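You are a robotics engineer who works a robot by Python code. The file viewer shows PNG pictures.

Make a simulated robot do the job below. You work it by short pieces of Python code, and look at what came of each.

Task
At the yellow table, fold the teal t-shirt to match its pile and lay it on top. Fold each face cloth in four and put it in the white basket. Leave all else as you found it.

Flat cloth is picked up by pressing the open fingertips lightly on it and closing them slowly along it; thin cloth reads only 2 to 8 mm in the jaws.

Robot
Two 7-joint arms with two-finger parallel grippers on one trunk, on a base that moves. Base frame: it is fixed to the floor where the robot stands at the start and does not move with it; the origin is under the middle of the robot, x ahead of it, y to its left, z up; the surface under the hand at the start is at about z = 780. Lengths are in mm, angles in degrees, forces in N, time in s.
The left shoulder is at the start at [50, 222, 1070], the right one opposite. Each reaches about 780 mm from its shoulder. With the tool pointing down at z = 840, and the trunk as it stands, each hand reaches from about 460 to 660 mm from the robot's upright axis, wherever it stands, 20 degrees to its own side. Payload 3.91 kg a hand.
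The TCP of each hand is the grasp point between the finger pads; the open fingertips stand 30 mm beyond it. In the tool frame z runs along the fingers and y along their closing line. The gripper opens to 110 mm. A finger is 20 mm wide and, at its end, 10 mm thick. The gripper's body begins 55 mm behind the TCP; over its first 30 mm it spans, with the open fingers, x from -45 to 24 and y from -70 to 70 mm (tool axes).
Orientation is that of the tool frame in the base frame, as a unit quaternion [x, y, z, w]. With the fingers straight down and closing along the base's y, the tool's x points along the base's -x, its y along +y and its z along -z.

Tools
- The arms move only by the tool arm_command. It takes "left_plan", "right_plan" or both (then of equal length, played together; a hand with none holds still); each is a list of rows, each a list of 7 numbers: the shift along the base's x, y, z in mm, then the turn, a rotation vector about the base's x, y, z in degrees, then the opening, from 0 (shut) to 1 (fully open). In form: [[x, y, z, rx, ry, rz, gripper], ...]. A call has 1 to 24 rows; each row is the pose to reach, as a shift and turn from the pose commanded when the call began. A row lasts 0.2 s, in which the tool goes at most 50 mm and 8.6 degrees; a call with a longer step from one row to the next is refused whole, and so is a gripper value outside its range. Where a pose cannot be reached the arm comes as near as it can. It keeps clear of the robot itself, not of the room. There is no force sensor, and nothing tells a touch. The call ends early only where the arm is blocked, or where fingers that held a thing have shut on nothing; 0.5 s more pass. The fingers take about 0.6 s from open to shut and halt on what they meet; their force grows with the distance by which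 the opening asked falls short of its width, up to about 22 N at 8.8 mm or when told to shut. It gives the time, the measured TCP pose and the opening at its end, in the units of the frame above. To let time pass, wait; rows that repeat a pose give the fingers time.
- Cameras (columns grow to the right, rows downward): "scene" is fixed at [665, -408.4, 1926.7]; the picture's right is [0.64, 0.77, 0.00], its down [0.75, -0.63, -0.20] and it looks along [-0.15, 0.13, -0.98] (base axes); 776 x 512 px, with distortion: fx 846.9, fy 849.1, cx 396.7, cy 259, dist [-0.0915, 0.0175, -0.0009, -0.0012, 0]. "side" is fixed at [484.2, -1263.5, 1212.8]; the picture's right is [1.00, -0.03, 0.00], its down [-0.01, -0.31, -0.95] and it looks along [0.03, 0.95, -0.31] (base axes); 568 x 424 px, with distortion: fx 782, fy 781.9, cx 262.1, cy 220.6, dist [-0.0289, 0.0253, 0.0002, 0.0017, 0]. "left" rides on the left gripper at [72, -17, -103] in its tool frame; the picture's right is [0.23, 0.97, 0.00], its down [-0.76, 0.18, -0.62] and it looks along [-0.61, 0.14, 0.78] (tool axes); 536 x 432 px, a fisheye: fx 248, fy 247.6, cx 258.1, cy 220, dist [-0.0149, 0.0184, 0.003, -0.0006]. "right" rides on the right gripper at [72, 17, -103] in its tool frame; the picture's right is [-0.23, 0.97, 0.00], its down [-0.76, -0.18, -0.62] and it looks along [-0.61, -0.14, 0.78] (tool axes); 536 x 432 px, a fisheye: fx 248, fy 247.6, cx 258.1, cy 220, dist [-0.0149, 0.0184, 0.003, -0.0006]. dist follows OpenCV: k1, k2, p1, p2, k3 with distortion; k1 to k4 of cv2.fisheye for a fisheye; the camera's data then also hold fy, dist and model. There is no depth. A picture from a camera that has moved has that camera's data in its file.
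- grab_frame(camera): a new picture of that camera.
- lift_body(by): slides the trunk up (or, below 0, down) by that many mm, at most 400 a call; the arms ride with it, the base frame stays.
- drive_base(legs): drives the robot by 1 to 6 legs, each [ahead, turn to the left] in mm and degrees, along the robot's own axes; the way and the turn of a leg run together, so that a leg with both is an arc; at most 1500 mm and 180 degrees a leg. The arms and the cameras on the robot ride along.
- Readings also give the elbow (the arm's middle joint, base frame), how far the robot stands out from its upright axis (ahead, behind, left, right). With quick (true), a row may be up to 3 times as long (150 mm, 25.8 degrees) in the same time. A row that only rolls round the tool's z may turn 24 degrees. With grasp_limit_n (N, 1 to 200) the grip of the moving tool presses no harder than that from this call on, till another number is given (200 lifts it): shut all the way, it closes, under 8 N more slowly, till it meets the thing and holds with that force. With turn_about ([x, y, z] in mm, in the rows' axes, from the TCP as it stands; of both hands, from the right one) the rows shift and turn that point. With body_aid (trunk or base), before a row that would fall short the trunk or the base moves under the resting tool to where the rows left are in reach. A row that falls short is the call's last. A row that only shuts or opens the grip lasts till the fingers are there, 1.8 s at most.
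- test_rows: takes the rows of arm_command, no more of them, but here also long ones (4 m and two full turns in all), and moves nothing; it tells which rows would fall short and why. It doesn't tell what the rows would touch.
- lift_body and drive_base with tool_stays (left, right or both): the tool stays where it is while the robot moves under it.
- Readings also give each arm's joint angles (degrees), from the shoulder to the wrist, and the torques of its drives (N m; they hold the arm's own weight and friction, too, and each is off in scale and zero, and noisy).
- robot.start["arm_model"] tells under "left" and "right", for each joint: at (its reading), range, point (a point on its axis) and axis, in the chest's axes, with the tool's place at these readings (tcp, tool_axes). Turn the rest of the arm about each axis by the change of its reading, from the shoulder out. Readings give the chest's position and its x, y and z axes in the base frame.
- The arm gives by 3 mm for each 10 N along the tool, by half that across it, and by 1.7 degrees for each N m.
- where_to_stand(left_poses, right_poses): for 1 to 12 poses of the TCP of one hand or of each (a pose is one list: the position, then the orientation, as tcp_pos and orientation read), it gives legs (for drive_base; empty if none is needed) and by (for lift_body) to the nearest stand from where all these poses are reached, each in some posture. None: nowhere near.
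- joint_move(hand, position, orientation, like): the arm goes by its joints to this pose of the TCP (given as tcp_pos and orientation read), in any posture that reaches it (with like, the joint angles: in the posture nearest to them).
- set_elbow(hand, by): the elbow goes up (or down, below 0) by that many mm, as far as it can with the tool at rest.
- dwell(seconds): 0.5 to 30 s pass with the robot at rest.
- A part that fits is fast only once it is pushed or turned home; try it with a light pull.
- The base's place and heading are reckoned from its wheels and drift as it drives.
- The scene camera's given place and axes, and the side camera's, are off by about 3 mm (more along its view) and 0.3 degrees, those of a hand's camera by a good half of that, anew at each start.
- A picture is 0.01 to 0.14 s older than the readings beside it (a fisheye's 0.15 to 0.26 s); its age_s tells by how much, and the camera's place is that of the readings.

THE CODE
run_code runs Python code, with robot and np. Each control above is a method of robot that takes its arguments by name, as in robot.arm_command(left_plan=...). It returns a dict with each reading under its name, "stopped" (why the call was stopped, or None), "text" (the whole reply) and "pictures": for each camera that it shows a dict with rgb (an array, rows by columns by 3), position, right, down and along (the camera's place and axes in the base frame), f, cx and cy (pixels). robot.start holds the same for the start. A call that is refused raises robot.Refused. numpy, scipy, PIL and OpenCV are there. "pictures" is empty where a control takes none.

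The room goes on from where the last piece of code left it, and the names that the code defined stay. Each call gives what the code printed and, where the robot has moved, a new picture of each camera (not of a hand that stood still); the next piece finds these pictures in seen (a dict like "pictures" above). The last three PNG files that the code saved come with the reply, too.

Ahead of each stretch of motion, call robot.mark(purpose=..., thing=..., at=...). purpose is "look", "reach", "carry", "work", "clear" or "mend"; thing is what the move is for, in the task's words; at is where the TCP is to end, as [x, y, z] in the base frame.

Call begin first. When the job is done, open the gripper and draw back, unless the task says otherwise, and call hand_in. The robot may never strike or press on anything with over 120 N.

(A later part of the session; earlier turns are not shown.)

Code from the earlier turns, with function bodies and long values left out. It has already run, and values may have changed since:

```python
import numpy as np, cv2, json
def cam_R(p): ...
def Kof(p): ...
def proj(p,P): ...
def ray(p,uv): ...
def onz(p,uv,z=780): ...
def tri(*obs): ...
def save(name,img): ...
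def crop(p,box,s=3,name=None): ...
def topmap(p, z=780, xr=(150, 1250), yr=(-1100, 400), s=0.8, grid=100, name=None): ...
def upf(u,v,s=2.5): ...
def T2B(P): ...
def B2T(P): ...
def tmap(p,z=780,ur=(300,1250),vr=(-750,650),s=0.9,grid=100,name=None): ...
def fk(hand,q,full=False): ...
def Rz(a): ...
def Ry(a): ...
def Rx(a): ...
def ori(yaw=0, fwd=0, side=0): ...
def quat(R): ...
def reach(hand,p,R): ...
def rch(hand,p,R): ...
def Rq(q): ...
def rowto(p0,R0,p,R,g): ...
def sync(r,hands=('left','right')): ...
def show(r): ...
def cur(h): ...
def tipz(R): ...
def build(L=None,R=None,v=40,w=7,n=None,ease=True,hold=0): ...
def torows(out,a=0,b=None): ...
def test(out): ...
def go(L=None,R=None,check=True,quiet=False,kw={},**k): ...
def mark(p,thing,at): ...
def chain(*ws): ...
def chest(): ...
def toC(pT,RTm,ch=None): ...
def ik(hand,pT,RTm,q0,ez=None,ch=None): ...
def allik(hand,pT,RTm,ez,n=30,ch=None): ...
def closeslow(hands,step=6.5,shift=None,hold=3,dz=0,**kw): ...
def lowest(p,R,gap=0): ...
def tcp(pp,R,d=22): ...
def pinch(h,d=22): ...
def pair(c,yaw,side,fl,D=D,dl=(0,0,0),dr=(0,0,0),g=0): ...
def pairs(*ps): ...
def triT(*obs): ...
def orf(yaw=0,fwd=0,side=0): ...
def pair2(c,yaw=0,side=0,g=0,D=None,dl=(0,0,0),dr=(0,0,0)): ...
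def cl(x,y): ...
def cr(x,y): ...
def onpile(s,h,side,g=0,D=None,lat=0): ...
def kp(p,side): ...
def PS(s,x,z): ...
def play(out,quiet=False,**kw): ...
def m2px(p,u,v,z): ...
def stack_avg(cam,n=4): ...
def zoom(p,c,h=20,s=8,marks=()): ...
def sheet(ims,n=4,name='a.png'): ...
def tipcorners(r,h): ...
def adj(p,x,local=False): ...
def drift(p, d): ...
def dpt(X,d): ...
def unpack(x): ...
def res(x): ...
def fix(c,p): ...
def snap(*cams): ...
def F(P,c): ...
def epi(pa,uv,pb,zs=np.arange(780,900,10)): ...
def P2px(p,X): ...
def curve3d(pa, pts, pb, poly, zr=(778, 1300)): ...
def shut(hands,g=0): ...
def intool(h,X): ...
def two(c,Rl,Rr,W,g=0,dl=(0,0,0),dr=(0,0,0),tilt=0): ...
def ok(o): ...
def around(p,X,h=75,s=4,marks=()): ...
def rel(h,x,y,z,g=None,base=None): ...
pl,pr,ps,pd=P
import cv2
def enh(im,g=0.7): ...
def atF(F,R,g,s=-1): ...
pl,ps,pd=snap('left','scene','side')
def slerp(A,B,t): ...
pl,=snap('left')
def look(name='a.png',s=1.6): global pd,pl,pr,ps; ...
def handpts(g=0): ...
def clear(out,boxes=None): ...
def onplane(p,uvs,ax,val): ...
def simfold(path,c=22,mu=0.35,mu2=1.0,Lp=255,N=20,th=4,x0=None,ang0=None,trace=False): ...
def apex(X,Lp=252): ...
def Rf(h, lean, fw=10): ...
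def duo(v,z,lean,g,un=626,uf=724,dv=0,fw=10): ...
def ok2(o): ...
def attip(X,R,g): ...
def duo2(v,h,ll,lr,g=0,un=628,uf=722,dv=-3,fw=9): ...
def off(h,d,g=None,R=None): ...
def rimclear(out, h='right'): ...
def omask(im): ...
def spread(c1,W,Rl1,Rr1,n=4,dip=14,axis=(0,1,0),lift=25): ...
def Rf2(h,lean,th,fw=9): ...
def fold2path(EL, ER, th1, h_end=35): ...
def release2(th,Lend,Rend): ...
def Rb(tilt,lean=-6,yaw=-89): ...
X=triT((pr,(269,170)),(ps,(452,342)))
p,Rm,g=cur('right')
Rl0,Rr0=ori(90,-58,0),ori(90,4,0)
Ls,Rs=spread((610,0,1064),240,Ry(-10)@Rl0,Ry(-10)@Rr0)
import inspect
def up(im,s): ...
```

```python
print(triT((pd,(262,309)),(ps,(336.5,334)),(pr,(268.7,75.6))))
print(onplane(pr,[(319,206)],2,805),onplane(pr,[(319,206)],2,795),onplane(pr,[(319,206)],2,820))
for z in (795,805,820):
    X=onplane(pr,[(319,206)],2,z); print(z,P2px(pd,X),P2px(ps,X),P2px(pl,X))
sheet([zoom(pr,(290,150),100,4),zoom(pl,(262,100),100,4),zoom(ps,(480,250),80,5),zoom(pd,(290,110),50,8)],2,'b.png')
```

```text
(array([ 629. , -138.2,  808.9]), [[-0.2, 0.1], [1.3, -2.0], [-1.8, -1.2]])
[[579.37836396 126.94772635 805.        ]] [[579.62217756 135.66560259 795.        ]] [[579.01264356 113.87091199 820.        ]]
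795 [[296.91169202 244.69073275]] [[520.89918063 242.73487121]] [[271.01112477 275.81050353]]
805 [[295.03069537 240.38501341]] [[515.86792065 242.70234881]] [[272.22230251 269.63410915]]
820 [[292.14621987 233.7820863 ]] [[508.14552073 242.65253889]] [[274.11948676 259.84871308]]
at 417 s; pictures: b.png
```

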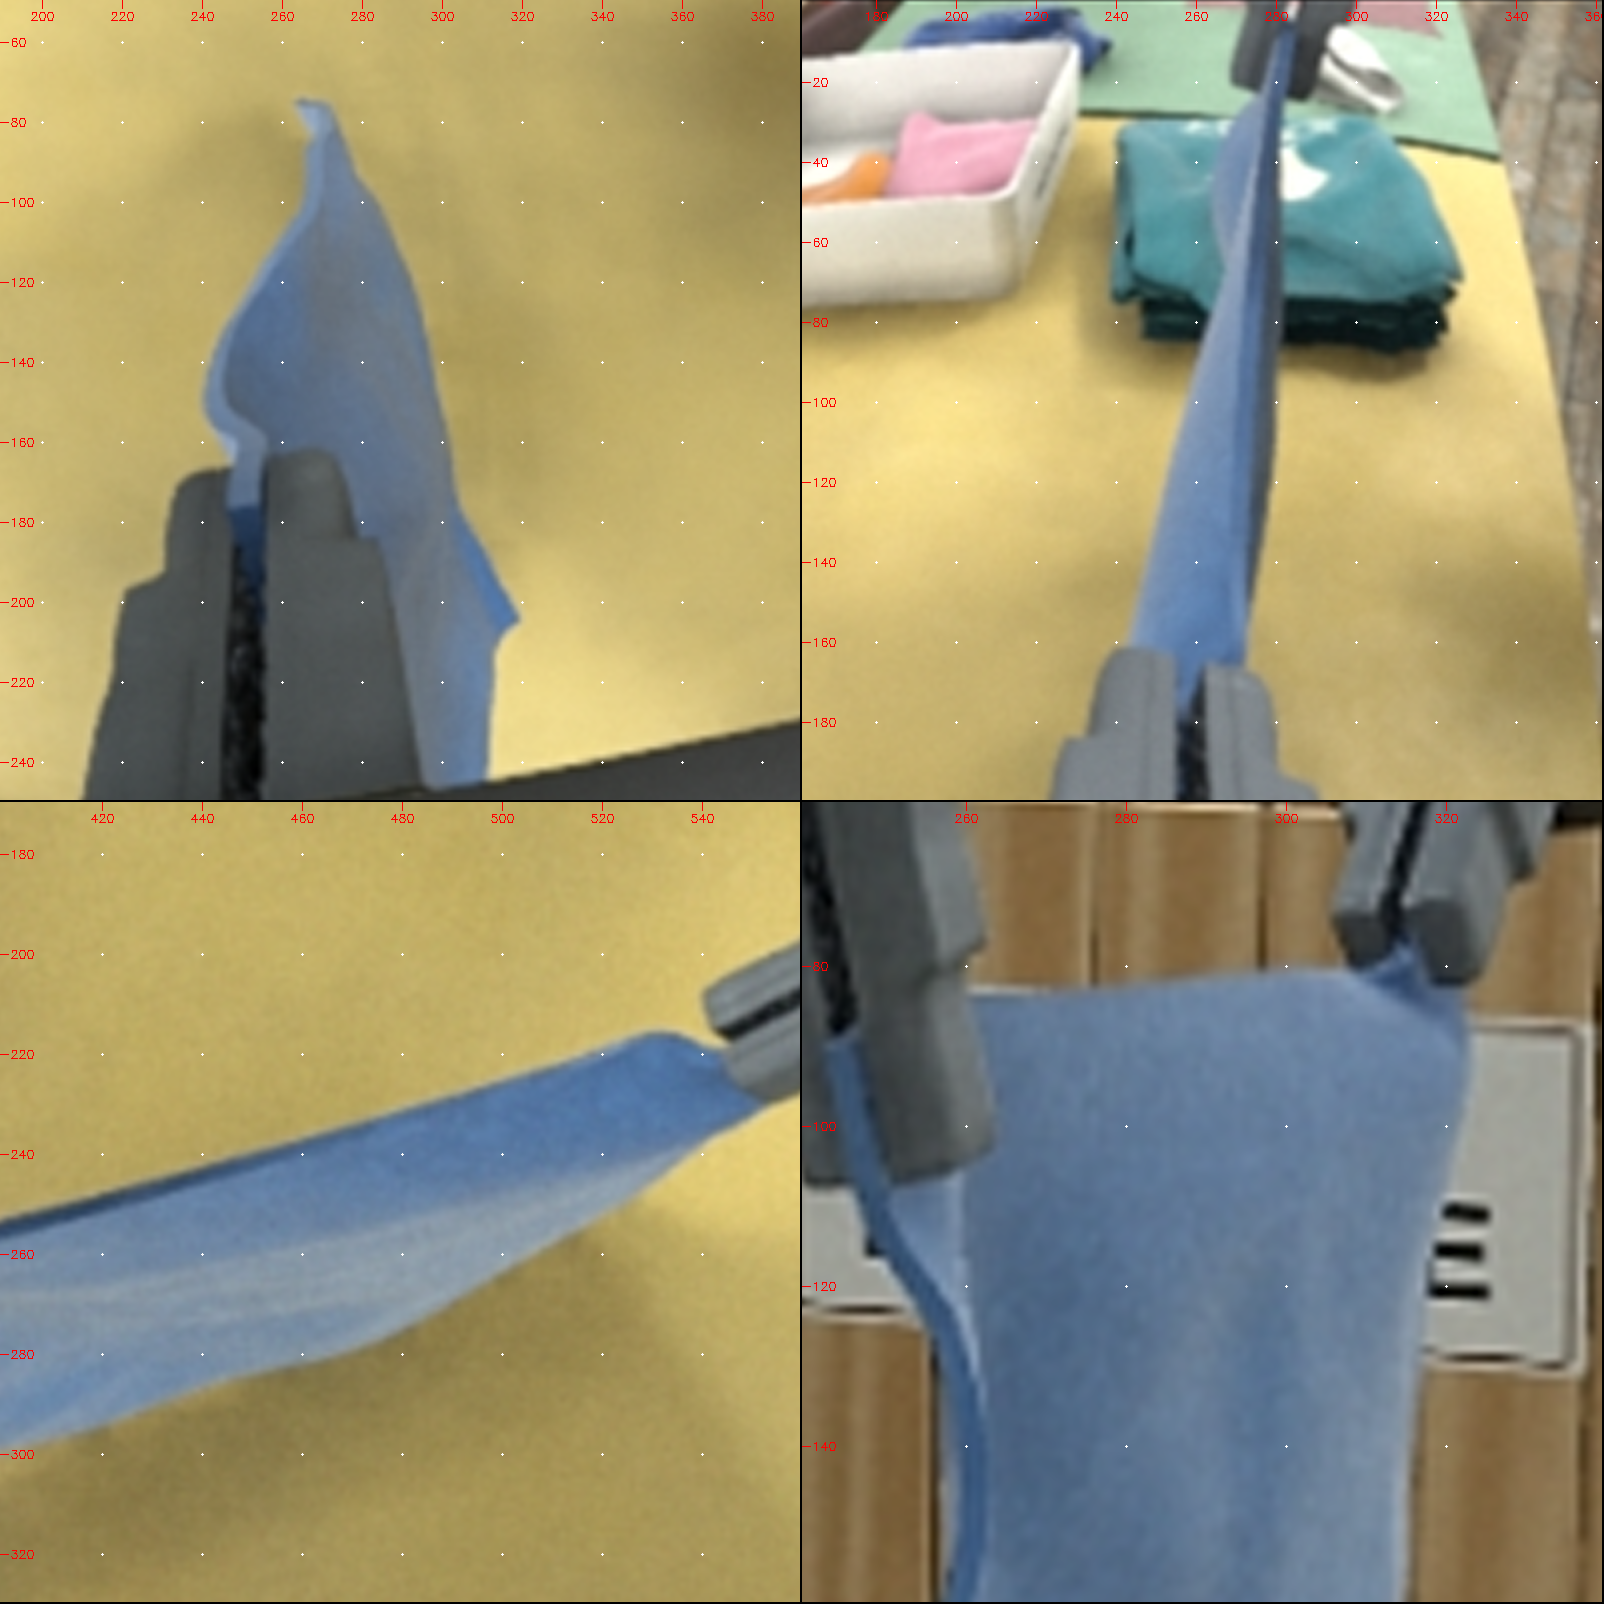

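```python
Ls,Rs=pairs(two((610,-2,1044),Rl0,Rr0,239,tilt=10),two((628,-5,1032),Rl0,Rr0,238,tilt=10),two((660,-8,1021),Rl0,Rr0,238,tilt=10),two((695,-8,992),Rl0,Rr0,238,tilt=10))
o=build(Ls,Rs,v=20,w=4); print(ok2(o),clear(o))
L2,R2=pairs(two((745,-8,937),Rl0,Rr0,238,tilt=10)); o=build(Ls+L2,Rs+R2,v=20,w=4); print(ok2(o))
mark('work','blue face cloth',(695,-127,1010))
go(Ls,Rs,v=20,w=4)
look()
sheet([zoom(pd,(320,230),120,3.5),zoom(ps,(440,310),130,3.3),zoom(pr,(300,150),120,3.5),zoom(pl,(280,170),120,3.5)],2,'b.png') if False else sheet([zoom(pd,(320,230),110,4),zoom(ps,(430,310),110,4),zoom(pr,(300,150),110,4),zoom(pl,(280,170),110,4)],2,'b.png')
```

```text
(True, '8 rows: every row is in reach') {'left': {'tipz': 978, 'bodyz': 982, 'pile': 408, 'basket': 465}, 'right': {'tipz': 982, 'bodyz': 1054, 'pile': 195, 'basket': 243}}
(True, '12 rows: every row is in reach')
8 rows: every row is in reach
t=418.6 stopped=None
left: T[ 692.7  129.7 1003.6] err[-0.3  0.   0.1] z[ 0.09 -0.85 -0.52] y[-0.98  0.   -0.18] gap 2.6 q[94.1, 67.3, -89.4, 101.3, -39.1, 57.5, -72.9] elb[ 432.  444. 1081.] tq[11.41, -0.47, 7.09, 0.15, 0.52, -0.14, -0.15]
right: T[ 691.1 -128.5 1013.3] err[-0.1  0.  -0.3] z[ 0.17  0.07 -0.98] y[-0.99  0.   -0.17] gap 2.9 q[102.1, 28.1, -81.5, 95.7, 94.8, -95.2, -23.7] elb[ 535. -394. 1132.] tq[12.75, 0.52, 5.67, -1.34, -0.16, 0.21, -0.17]
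base T[234.7 -39.9] hd -2.2 chest z 1071.7
at 419 s; pictures: scene, right, left, side, b.png
```

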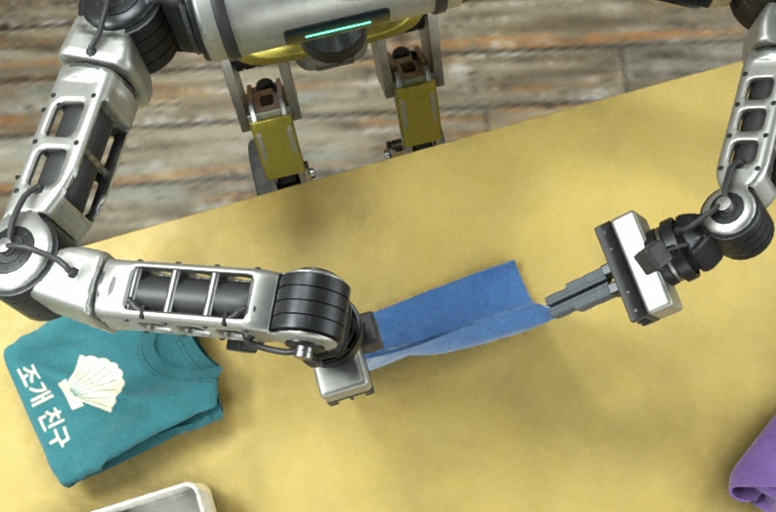

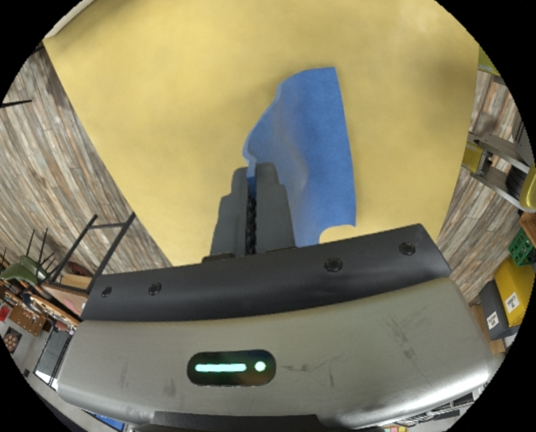

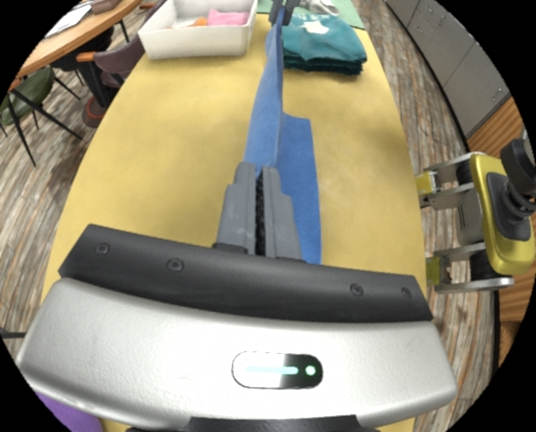

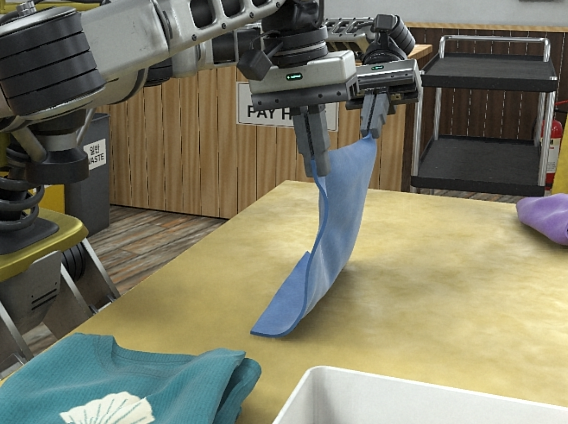

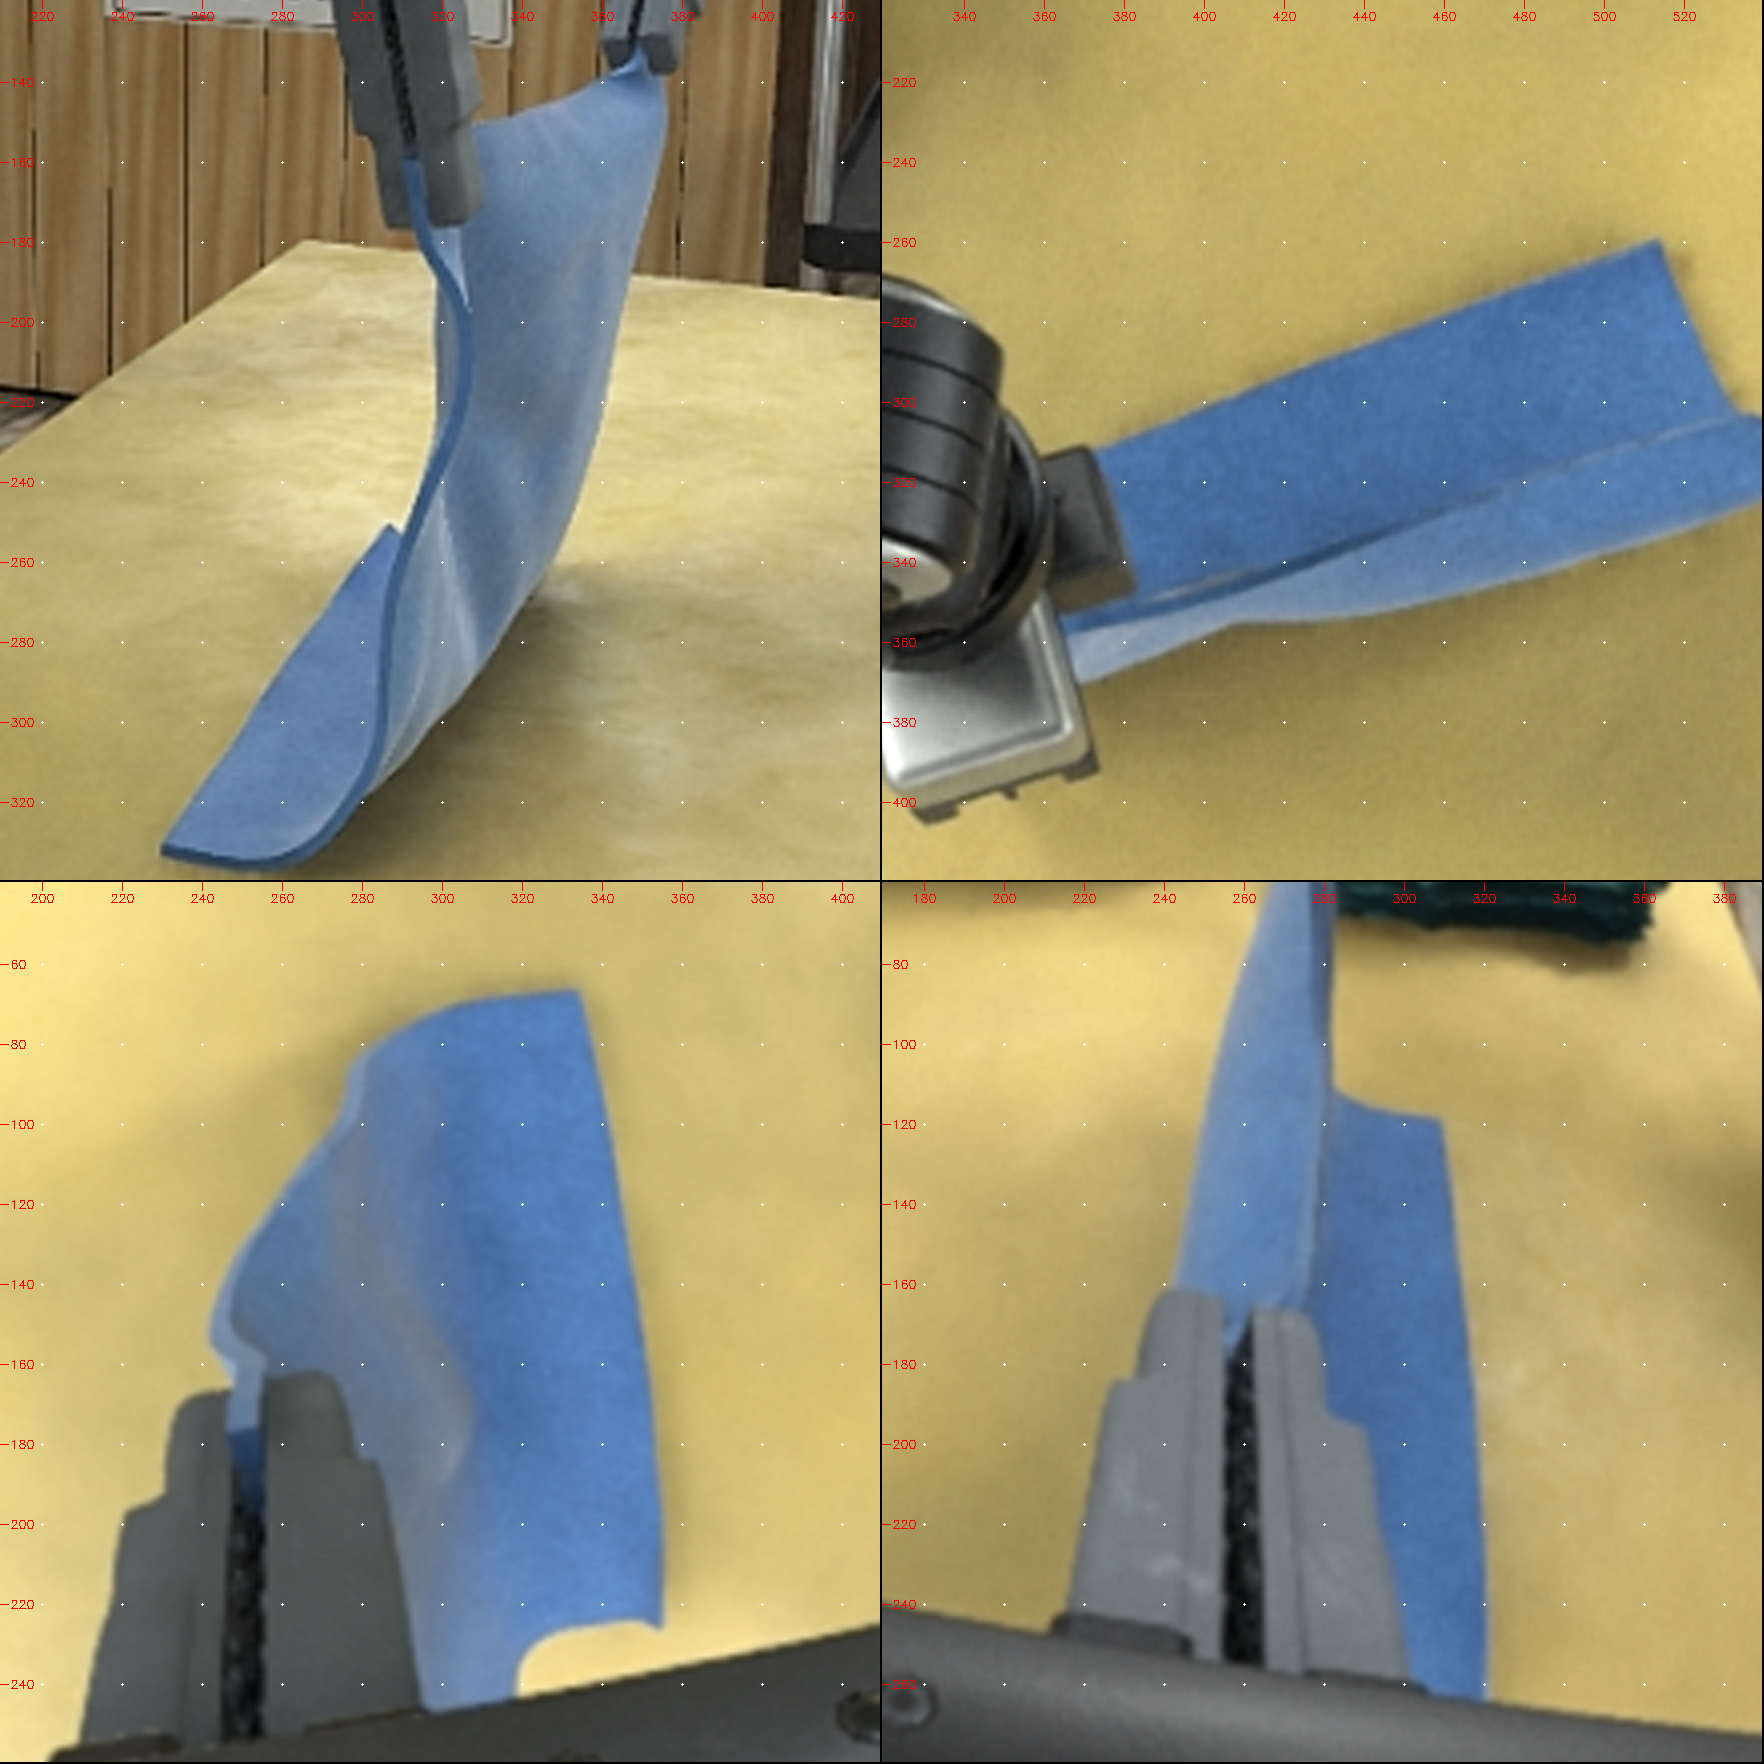

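```python
print(triT((pd,(250,332)),(pr,(334.5,67)),(pl,(309,119))))
print(triT((pd,(306.5,251)),(pr,(355,225.5)),(ps,(513.5,260))))
print(onplane(pr,[(334.5,67),(345,130),(354,190)],2,784).round(),onplane(ps,[(380,310),(440,284),(490,268)],2,784).round())
# top edge near the left pinch and corner
print(triT((pd,(312,159)),(pr,(250,176))))
```

```text
(array([ 622.1, -153.8,  784.5]), [[2.0, -0.7], [-0.9, -1.6], [1.5, 0.7]])
(array([600.2, 119. , 793.3]), [[-0.6, -0.2], [-0.2, -0.1], [0.3, 0.4]])
[[ 621. -151.  784.]
 [ 615.  -61.  784.]
 [ 603.   46.  784.]] [[613. -76. 784.]
 [602.  13. 784.]
 [600.  86. 784.]]
(array([ 690.5, -141.1, 1005.3]), [[0.4, -0.3], [0.9, -0.8]])
at 419 s; pictures: none, as the robot has not moved
```

```python
Ls,Rs=pairs(two((746,-8,938),Rl0,Rr0,238,tilt=10,dl=(2,0,3)))
mark('work','blue face cloth',(742,-128,960))
go(Ls,Rs,v=22,w=4)
look()
sheet([zoom(pd,(330,250),110,4),zoom(ps,(450,330),110,4),zoom(pr,(320,150),110,4),zoom(pl,(300,170),110,4)],2,'b.png')
```

```text
5 rows: every row is in reach
t=420.2 stopped=None
left: T[745.8 130.  952.7] err[-0.1  0.3  0.2] z[ 0.09 -0.85 -0.52] y[-0.98  0.   -0.18] gap 2.6 q[86.7, 58.5, -89.1, 86.8, -37.7, 58.3, -82.8] elb[ 470.  419. 1062.] tq[13.29, 0.66, 7.49, 0.44, 0.58, 0.14, -0.13]
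right: T[ 742.1 -128.4  959.4] err[-0.   0.1 -0.2] z[ 0.17  0.07 -0.98] y[-0.99  0.   -0.17] gap 2.9 q[96.1, 24.5, -84.7, 85.3, 88.5, -89.6, -31.3] elb[ 548. -377. 1103.] tq[14.54, 0.74, 6.02, -0.12, -0.08, 0.15, -0.09]
base T[234.7 -39.9] hd -2.2 chest z 1071.7
at 420 s; pictures: scene, right, left, side, b.png
```

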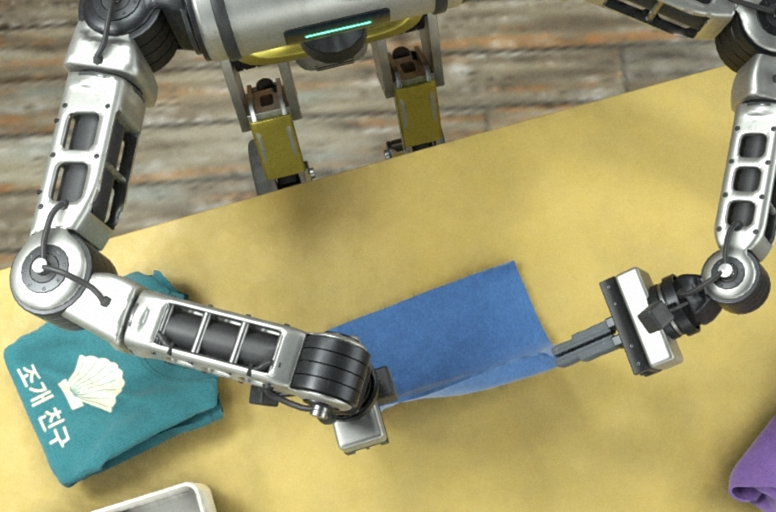

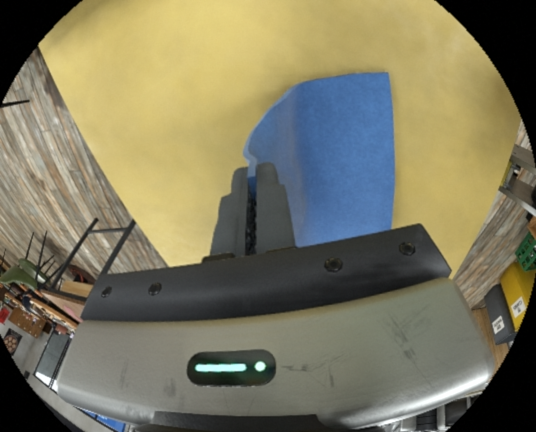

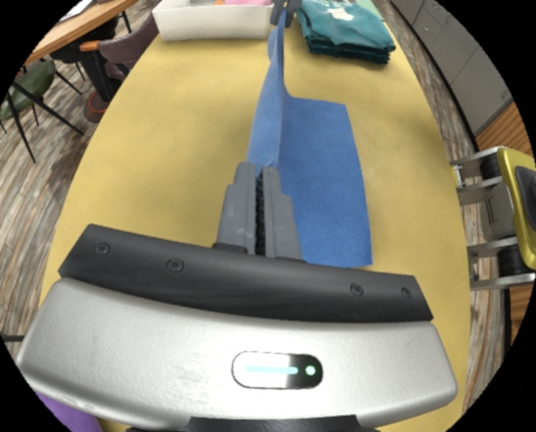

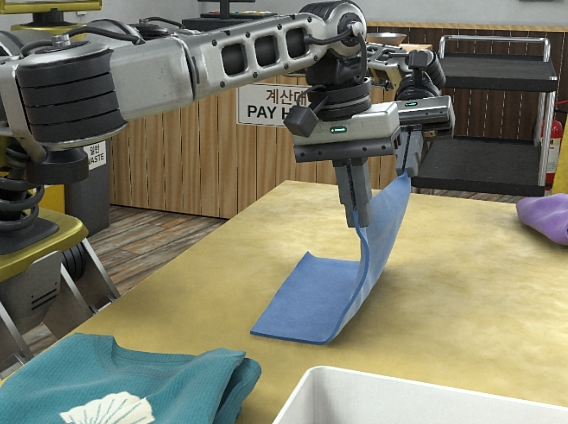

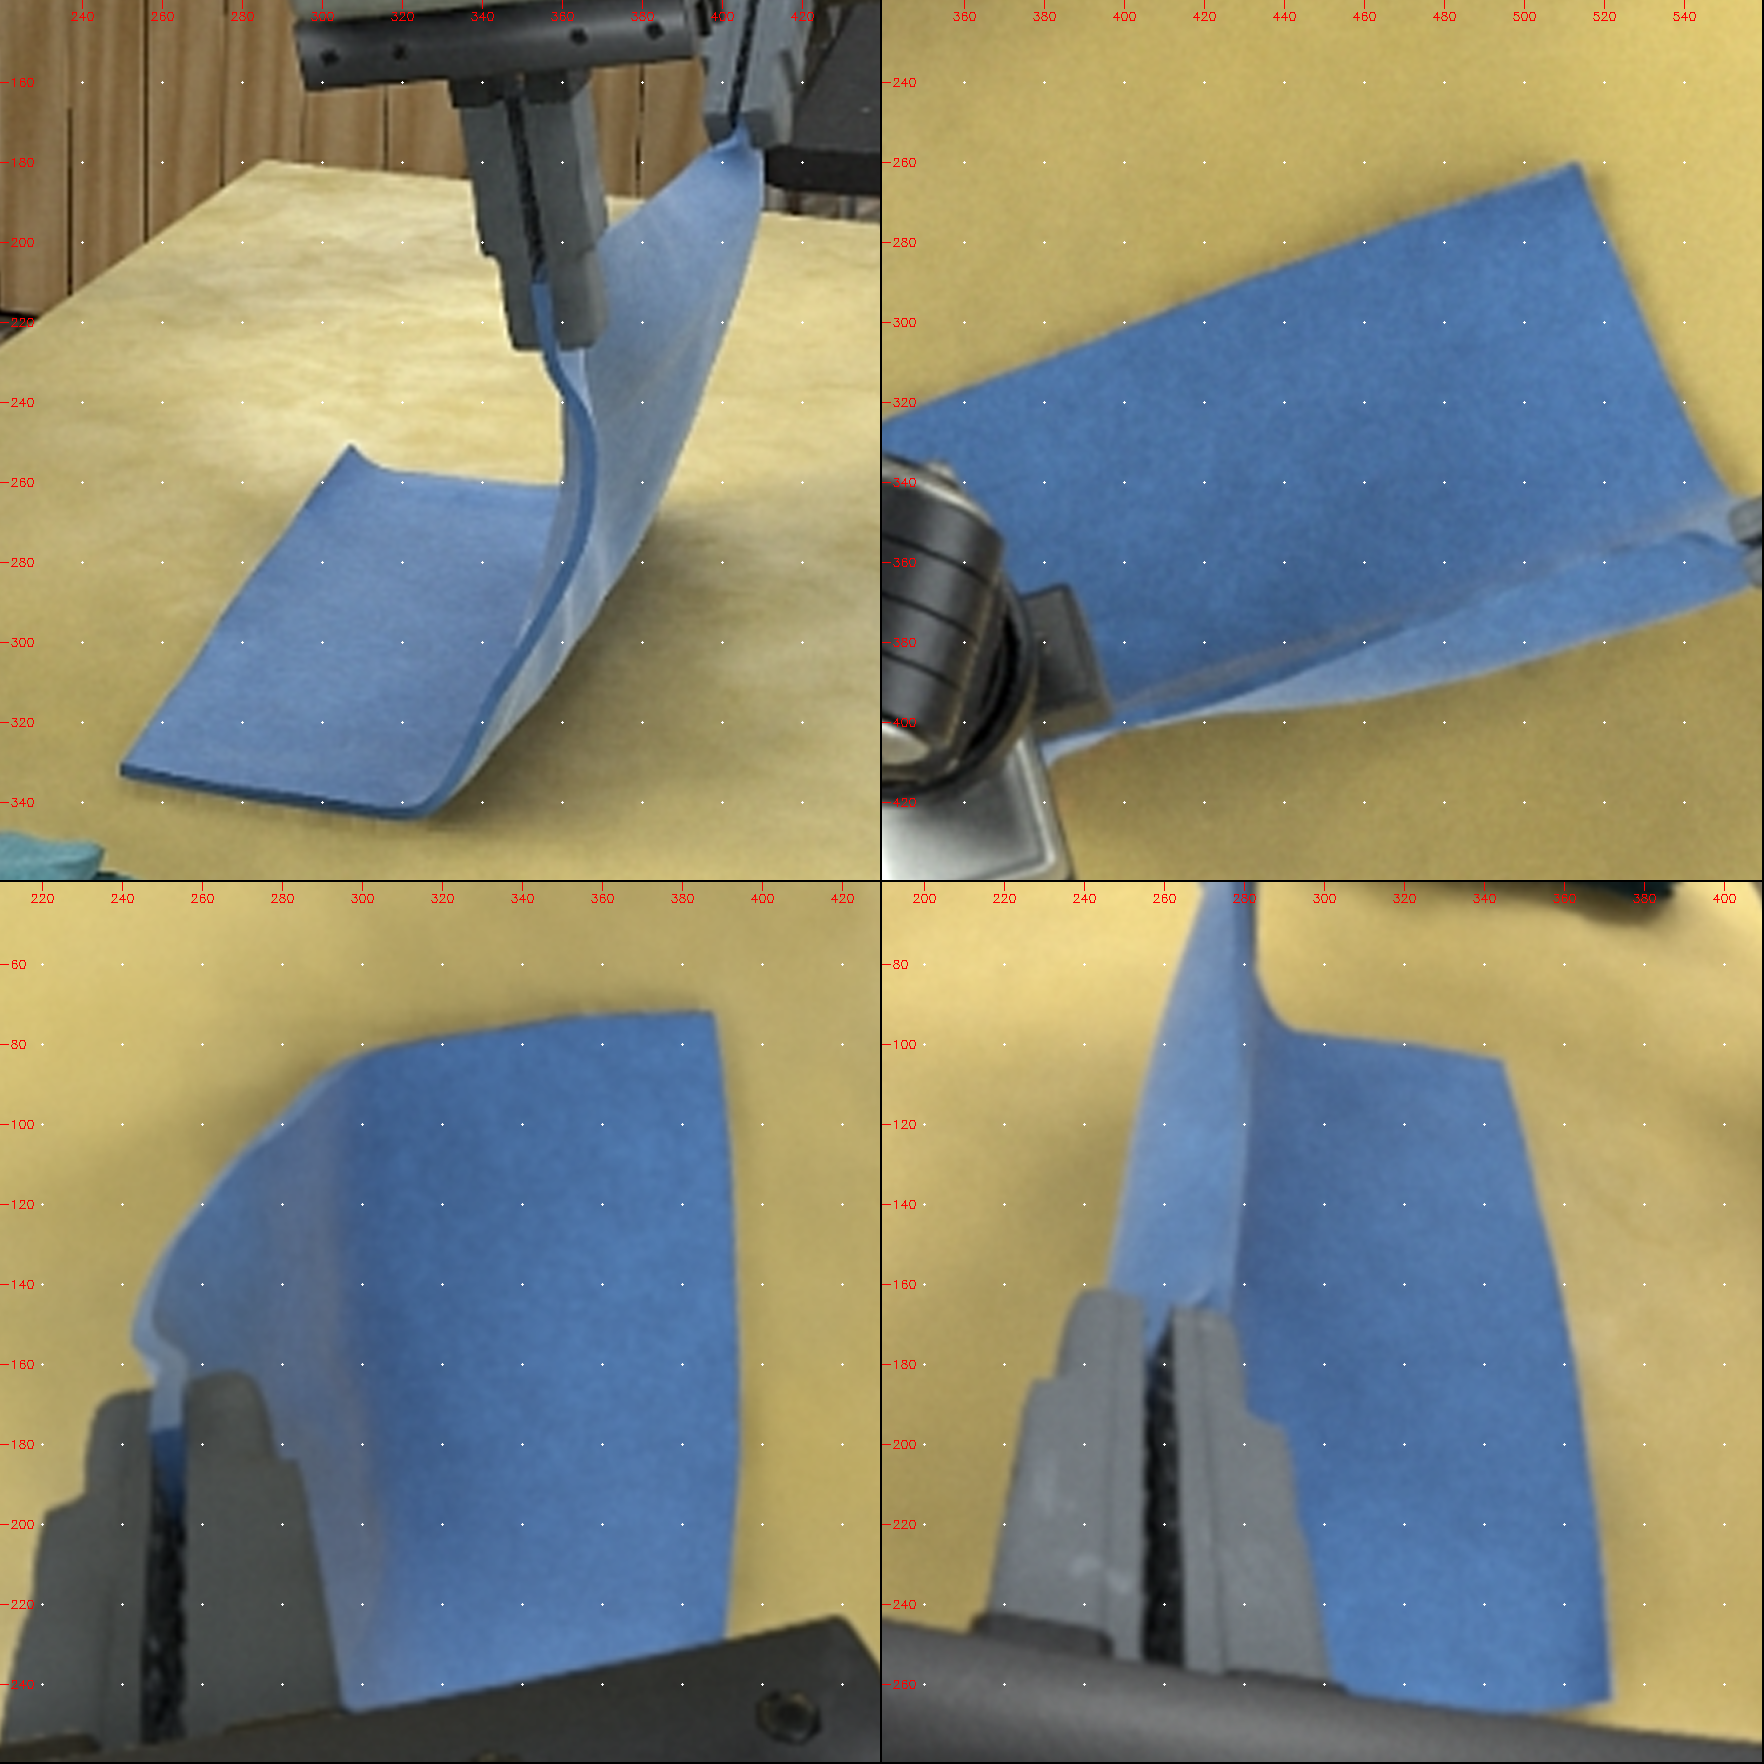

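```python
print(onplane(ps,[(513.5,260),(530,300),(545,335)],2,784).round(),onplane(pr,[(388,72),(350,73),(315,80)],2,784).round(),triT((pl,(372,264)),(ps,(513.5,260)),(pd,(307,251))))
th=5
def pose(p,R,g=0): return (tcp(np.array(p,float),R),R,g)
Ls=[pose((686,108,878),Rz(3)@Ry(-19)@ori(90,-45,0)),pose((615,102.5,808),Rz(th)@Ry(-30)@ori(90,-31,0))]
Rs=[pose((699,-131,874),Rz(3)@Ry(-19)@Rr0),pose((646,-135,808),Rz(th)@Ry(-30)@Rr0)]
o=build(Ls,Rs,v=20,w=4); print(ok2(o),clear(o))
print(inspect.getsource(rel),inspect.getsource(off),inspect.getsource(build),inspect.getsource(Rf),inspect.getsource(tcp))
```

```text
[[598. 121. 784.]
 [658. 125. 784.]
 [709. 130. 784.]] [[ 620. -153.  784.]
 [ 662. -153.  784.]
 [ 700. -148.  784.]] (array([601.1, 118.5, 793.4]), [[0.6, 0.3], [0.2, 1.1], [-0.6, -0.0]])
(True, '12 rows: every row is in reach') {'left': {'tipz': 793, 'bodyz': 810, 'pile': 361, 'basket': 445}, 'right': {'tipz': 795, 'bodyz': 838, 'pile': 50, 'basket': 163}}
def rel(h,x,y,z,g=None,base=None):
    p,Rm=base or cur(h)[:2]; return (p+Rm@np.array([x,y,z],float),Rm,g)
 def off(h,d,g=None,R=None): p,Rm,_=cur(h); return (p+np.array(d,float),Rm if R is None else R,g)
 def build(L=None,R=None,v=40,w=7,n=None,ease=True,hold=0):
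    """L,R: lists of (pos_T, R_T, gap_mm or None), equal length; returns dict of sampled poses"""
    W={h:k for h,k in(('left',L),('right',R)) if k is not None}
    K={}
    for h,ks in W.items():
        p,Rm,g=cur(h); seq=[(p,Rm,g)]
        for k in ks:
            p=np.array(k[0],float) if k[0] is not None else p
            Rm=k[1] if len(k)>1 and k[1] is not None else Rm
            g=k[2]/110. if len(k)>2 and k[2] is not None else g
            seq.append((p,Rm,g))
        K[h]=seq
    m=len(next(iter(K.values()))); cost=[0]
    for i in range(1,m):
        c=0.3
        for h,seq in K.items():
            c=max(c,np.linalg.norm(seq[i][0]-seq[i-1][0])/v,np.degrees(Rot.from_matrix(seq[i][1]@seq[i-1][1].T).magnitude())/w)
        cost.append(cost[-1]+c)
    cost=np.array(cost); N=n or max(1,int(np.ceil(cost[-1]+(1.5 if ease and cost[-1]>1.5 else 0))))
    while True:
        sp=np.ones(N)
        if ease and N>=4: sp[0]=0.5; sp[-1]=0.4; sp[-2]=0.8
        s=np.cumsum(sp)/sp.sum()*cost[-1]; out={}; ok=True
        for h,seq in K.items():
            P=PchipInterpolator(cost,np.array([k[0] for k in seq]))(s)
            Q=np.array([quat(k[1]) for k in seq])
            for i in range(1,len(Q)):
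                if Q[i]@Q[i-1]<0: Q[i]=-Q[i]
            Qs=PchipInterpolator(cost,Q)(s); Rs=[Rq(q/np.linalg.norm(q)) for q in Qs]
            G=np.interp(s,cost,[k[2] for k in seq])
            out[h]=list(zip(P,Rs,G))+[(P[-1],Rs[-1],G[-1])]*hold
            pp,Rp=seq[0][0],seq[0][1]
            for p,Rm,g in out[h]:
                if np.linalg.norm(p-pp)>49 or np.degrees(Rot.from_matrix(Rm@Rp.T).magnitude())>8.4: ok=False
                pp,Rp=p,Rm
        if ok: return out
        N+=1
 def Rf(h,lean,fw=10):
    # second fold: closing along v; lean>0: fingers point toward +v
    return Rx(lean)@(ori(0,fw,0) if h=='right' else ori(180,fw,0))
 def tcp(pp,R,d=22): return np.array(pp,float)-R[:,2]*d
at 421 s; pictures: scene, side
```

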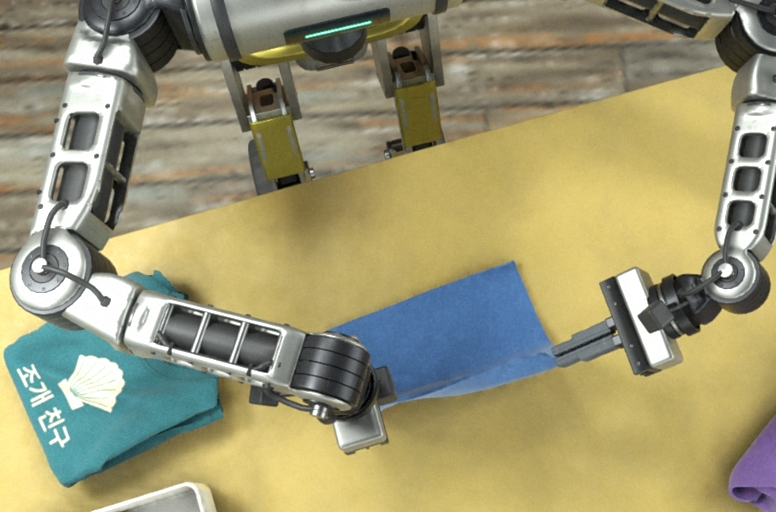

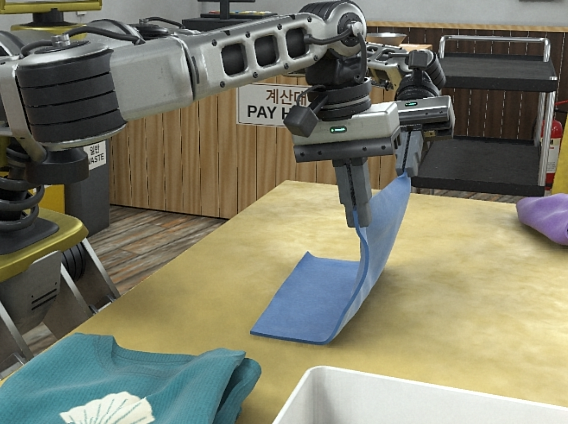

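```python
mark('work','blue face cloth',tuple(Rs[-1][0]))
go(Ls,Rs,v=20,w=4)
look()
sheet([zoom(pd,(310,290),90,5),zoom(ps,(450,320),112,4),zoom(pr,(270,140),112,4),zoom(pl,(270,150),112,4)],2,'b.png')
```

```text
12 rows: every row is in reach
t=423.4 stopped=None
left: T[604.4 112.9 824.6] err[-0.2 -0.1  0.3] z[ 0.47 -0.48 -0.74] y[-0.86 -0.07 -0.5 ] gap 2.6 q[82.9, 72.5, -109.4, 137.5, -138.7, 38.3, -7.1] elb[ 405.  456. 1050.] tq[7.4, 0.14, 5.25, 1.73, -0.39, 0.25, -0.13]
right: T[ 634.6 -137.4  826.8] err[-0.6  0.1 -0.2] z[ 0.49  0.11 -0.87] y[-0.86 -0.08 -0.5 ] gap 2.9 q[82.8, 39.0, -100.0, 126.9, 46.8, -75.1, -2.9] elb[ 510. -442. 1036.] tq[10.99, 1.12, 5.37, 0.61, -0.42, -0.13, -0.13]
base T[234.7 -39.9] hd -2.2 chest z 1070.3
at 423 s; pictures: scene, right, left, side, b.png
```

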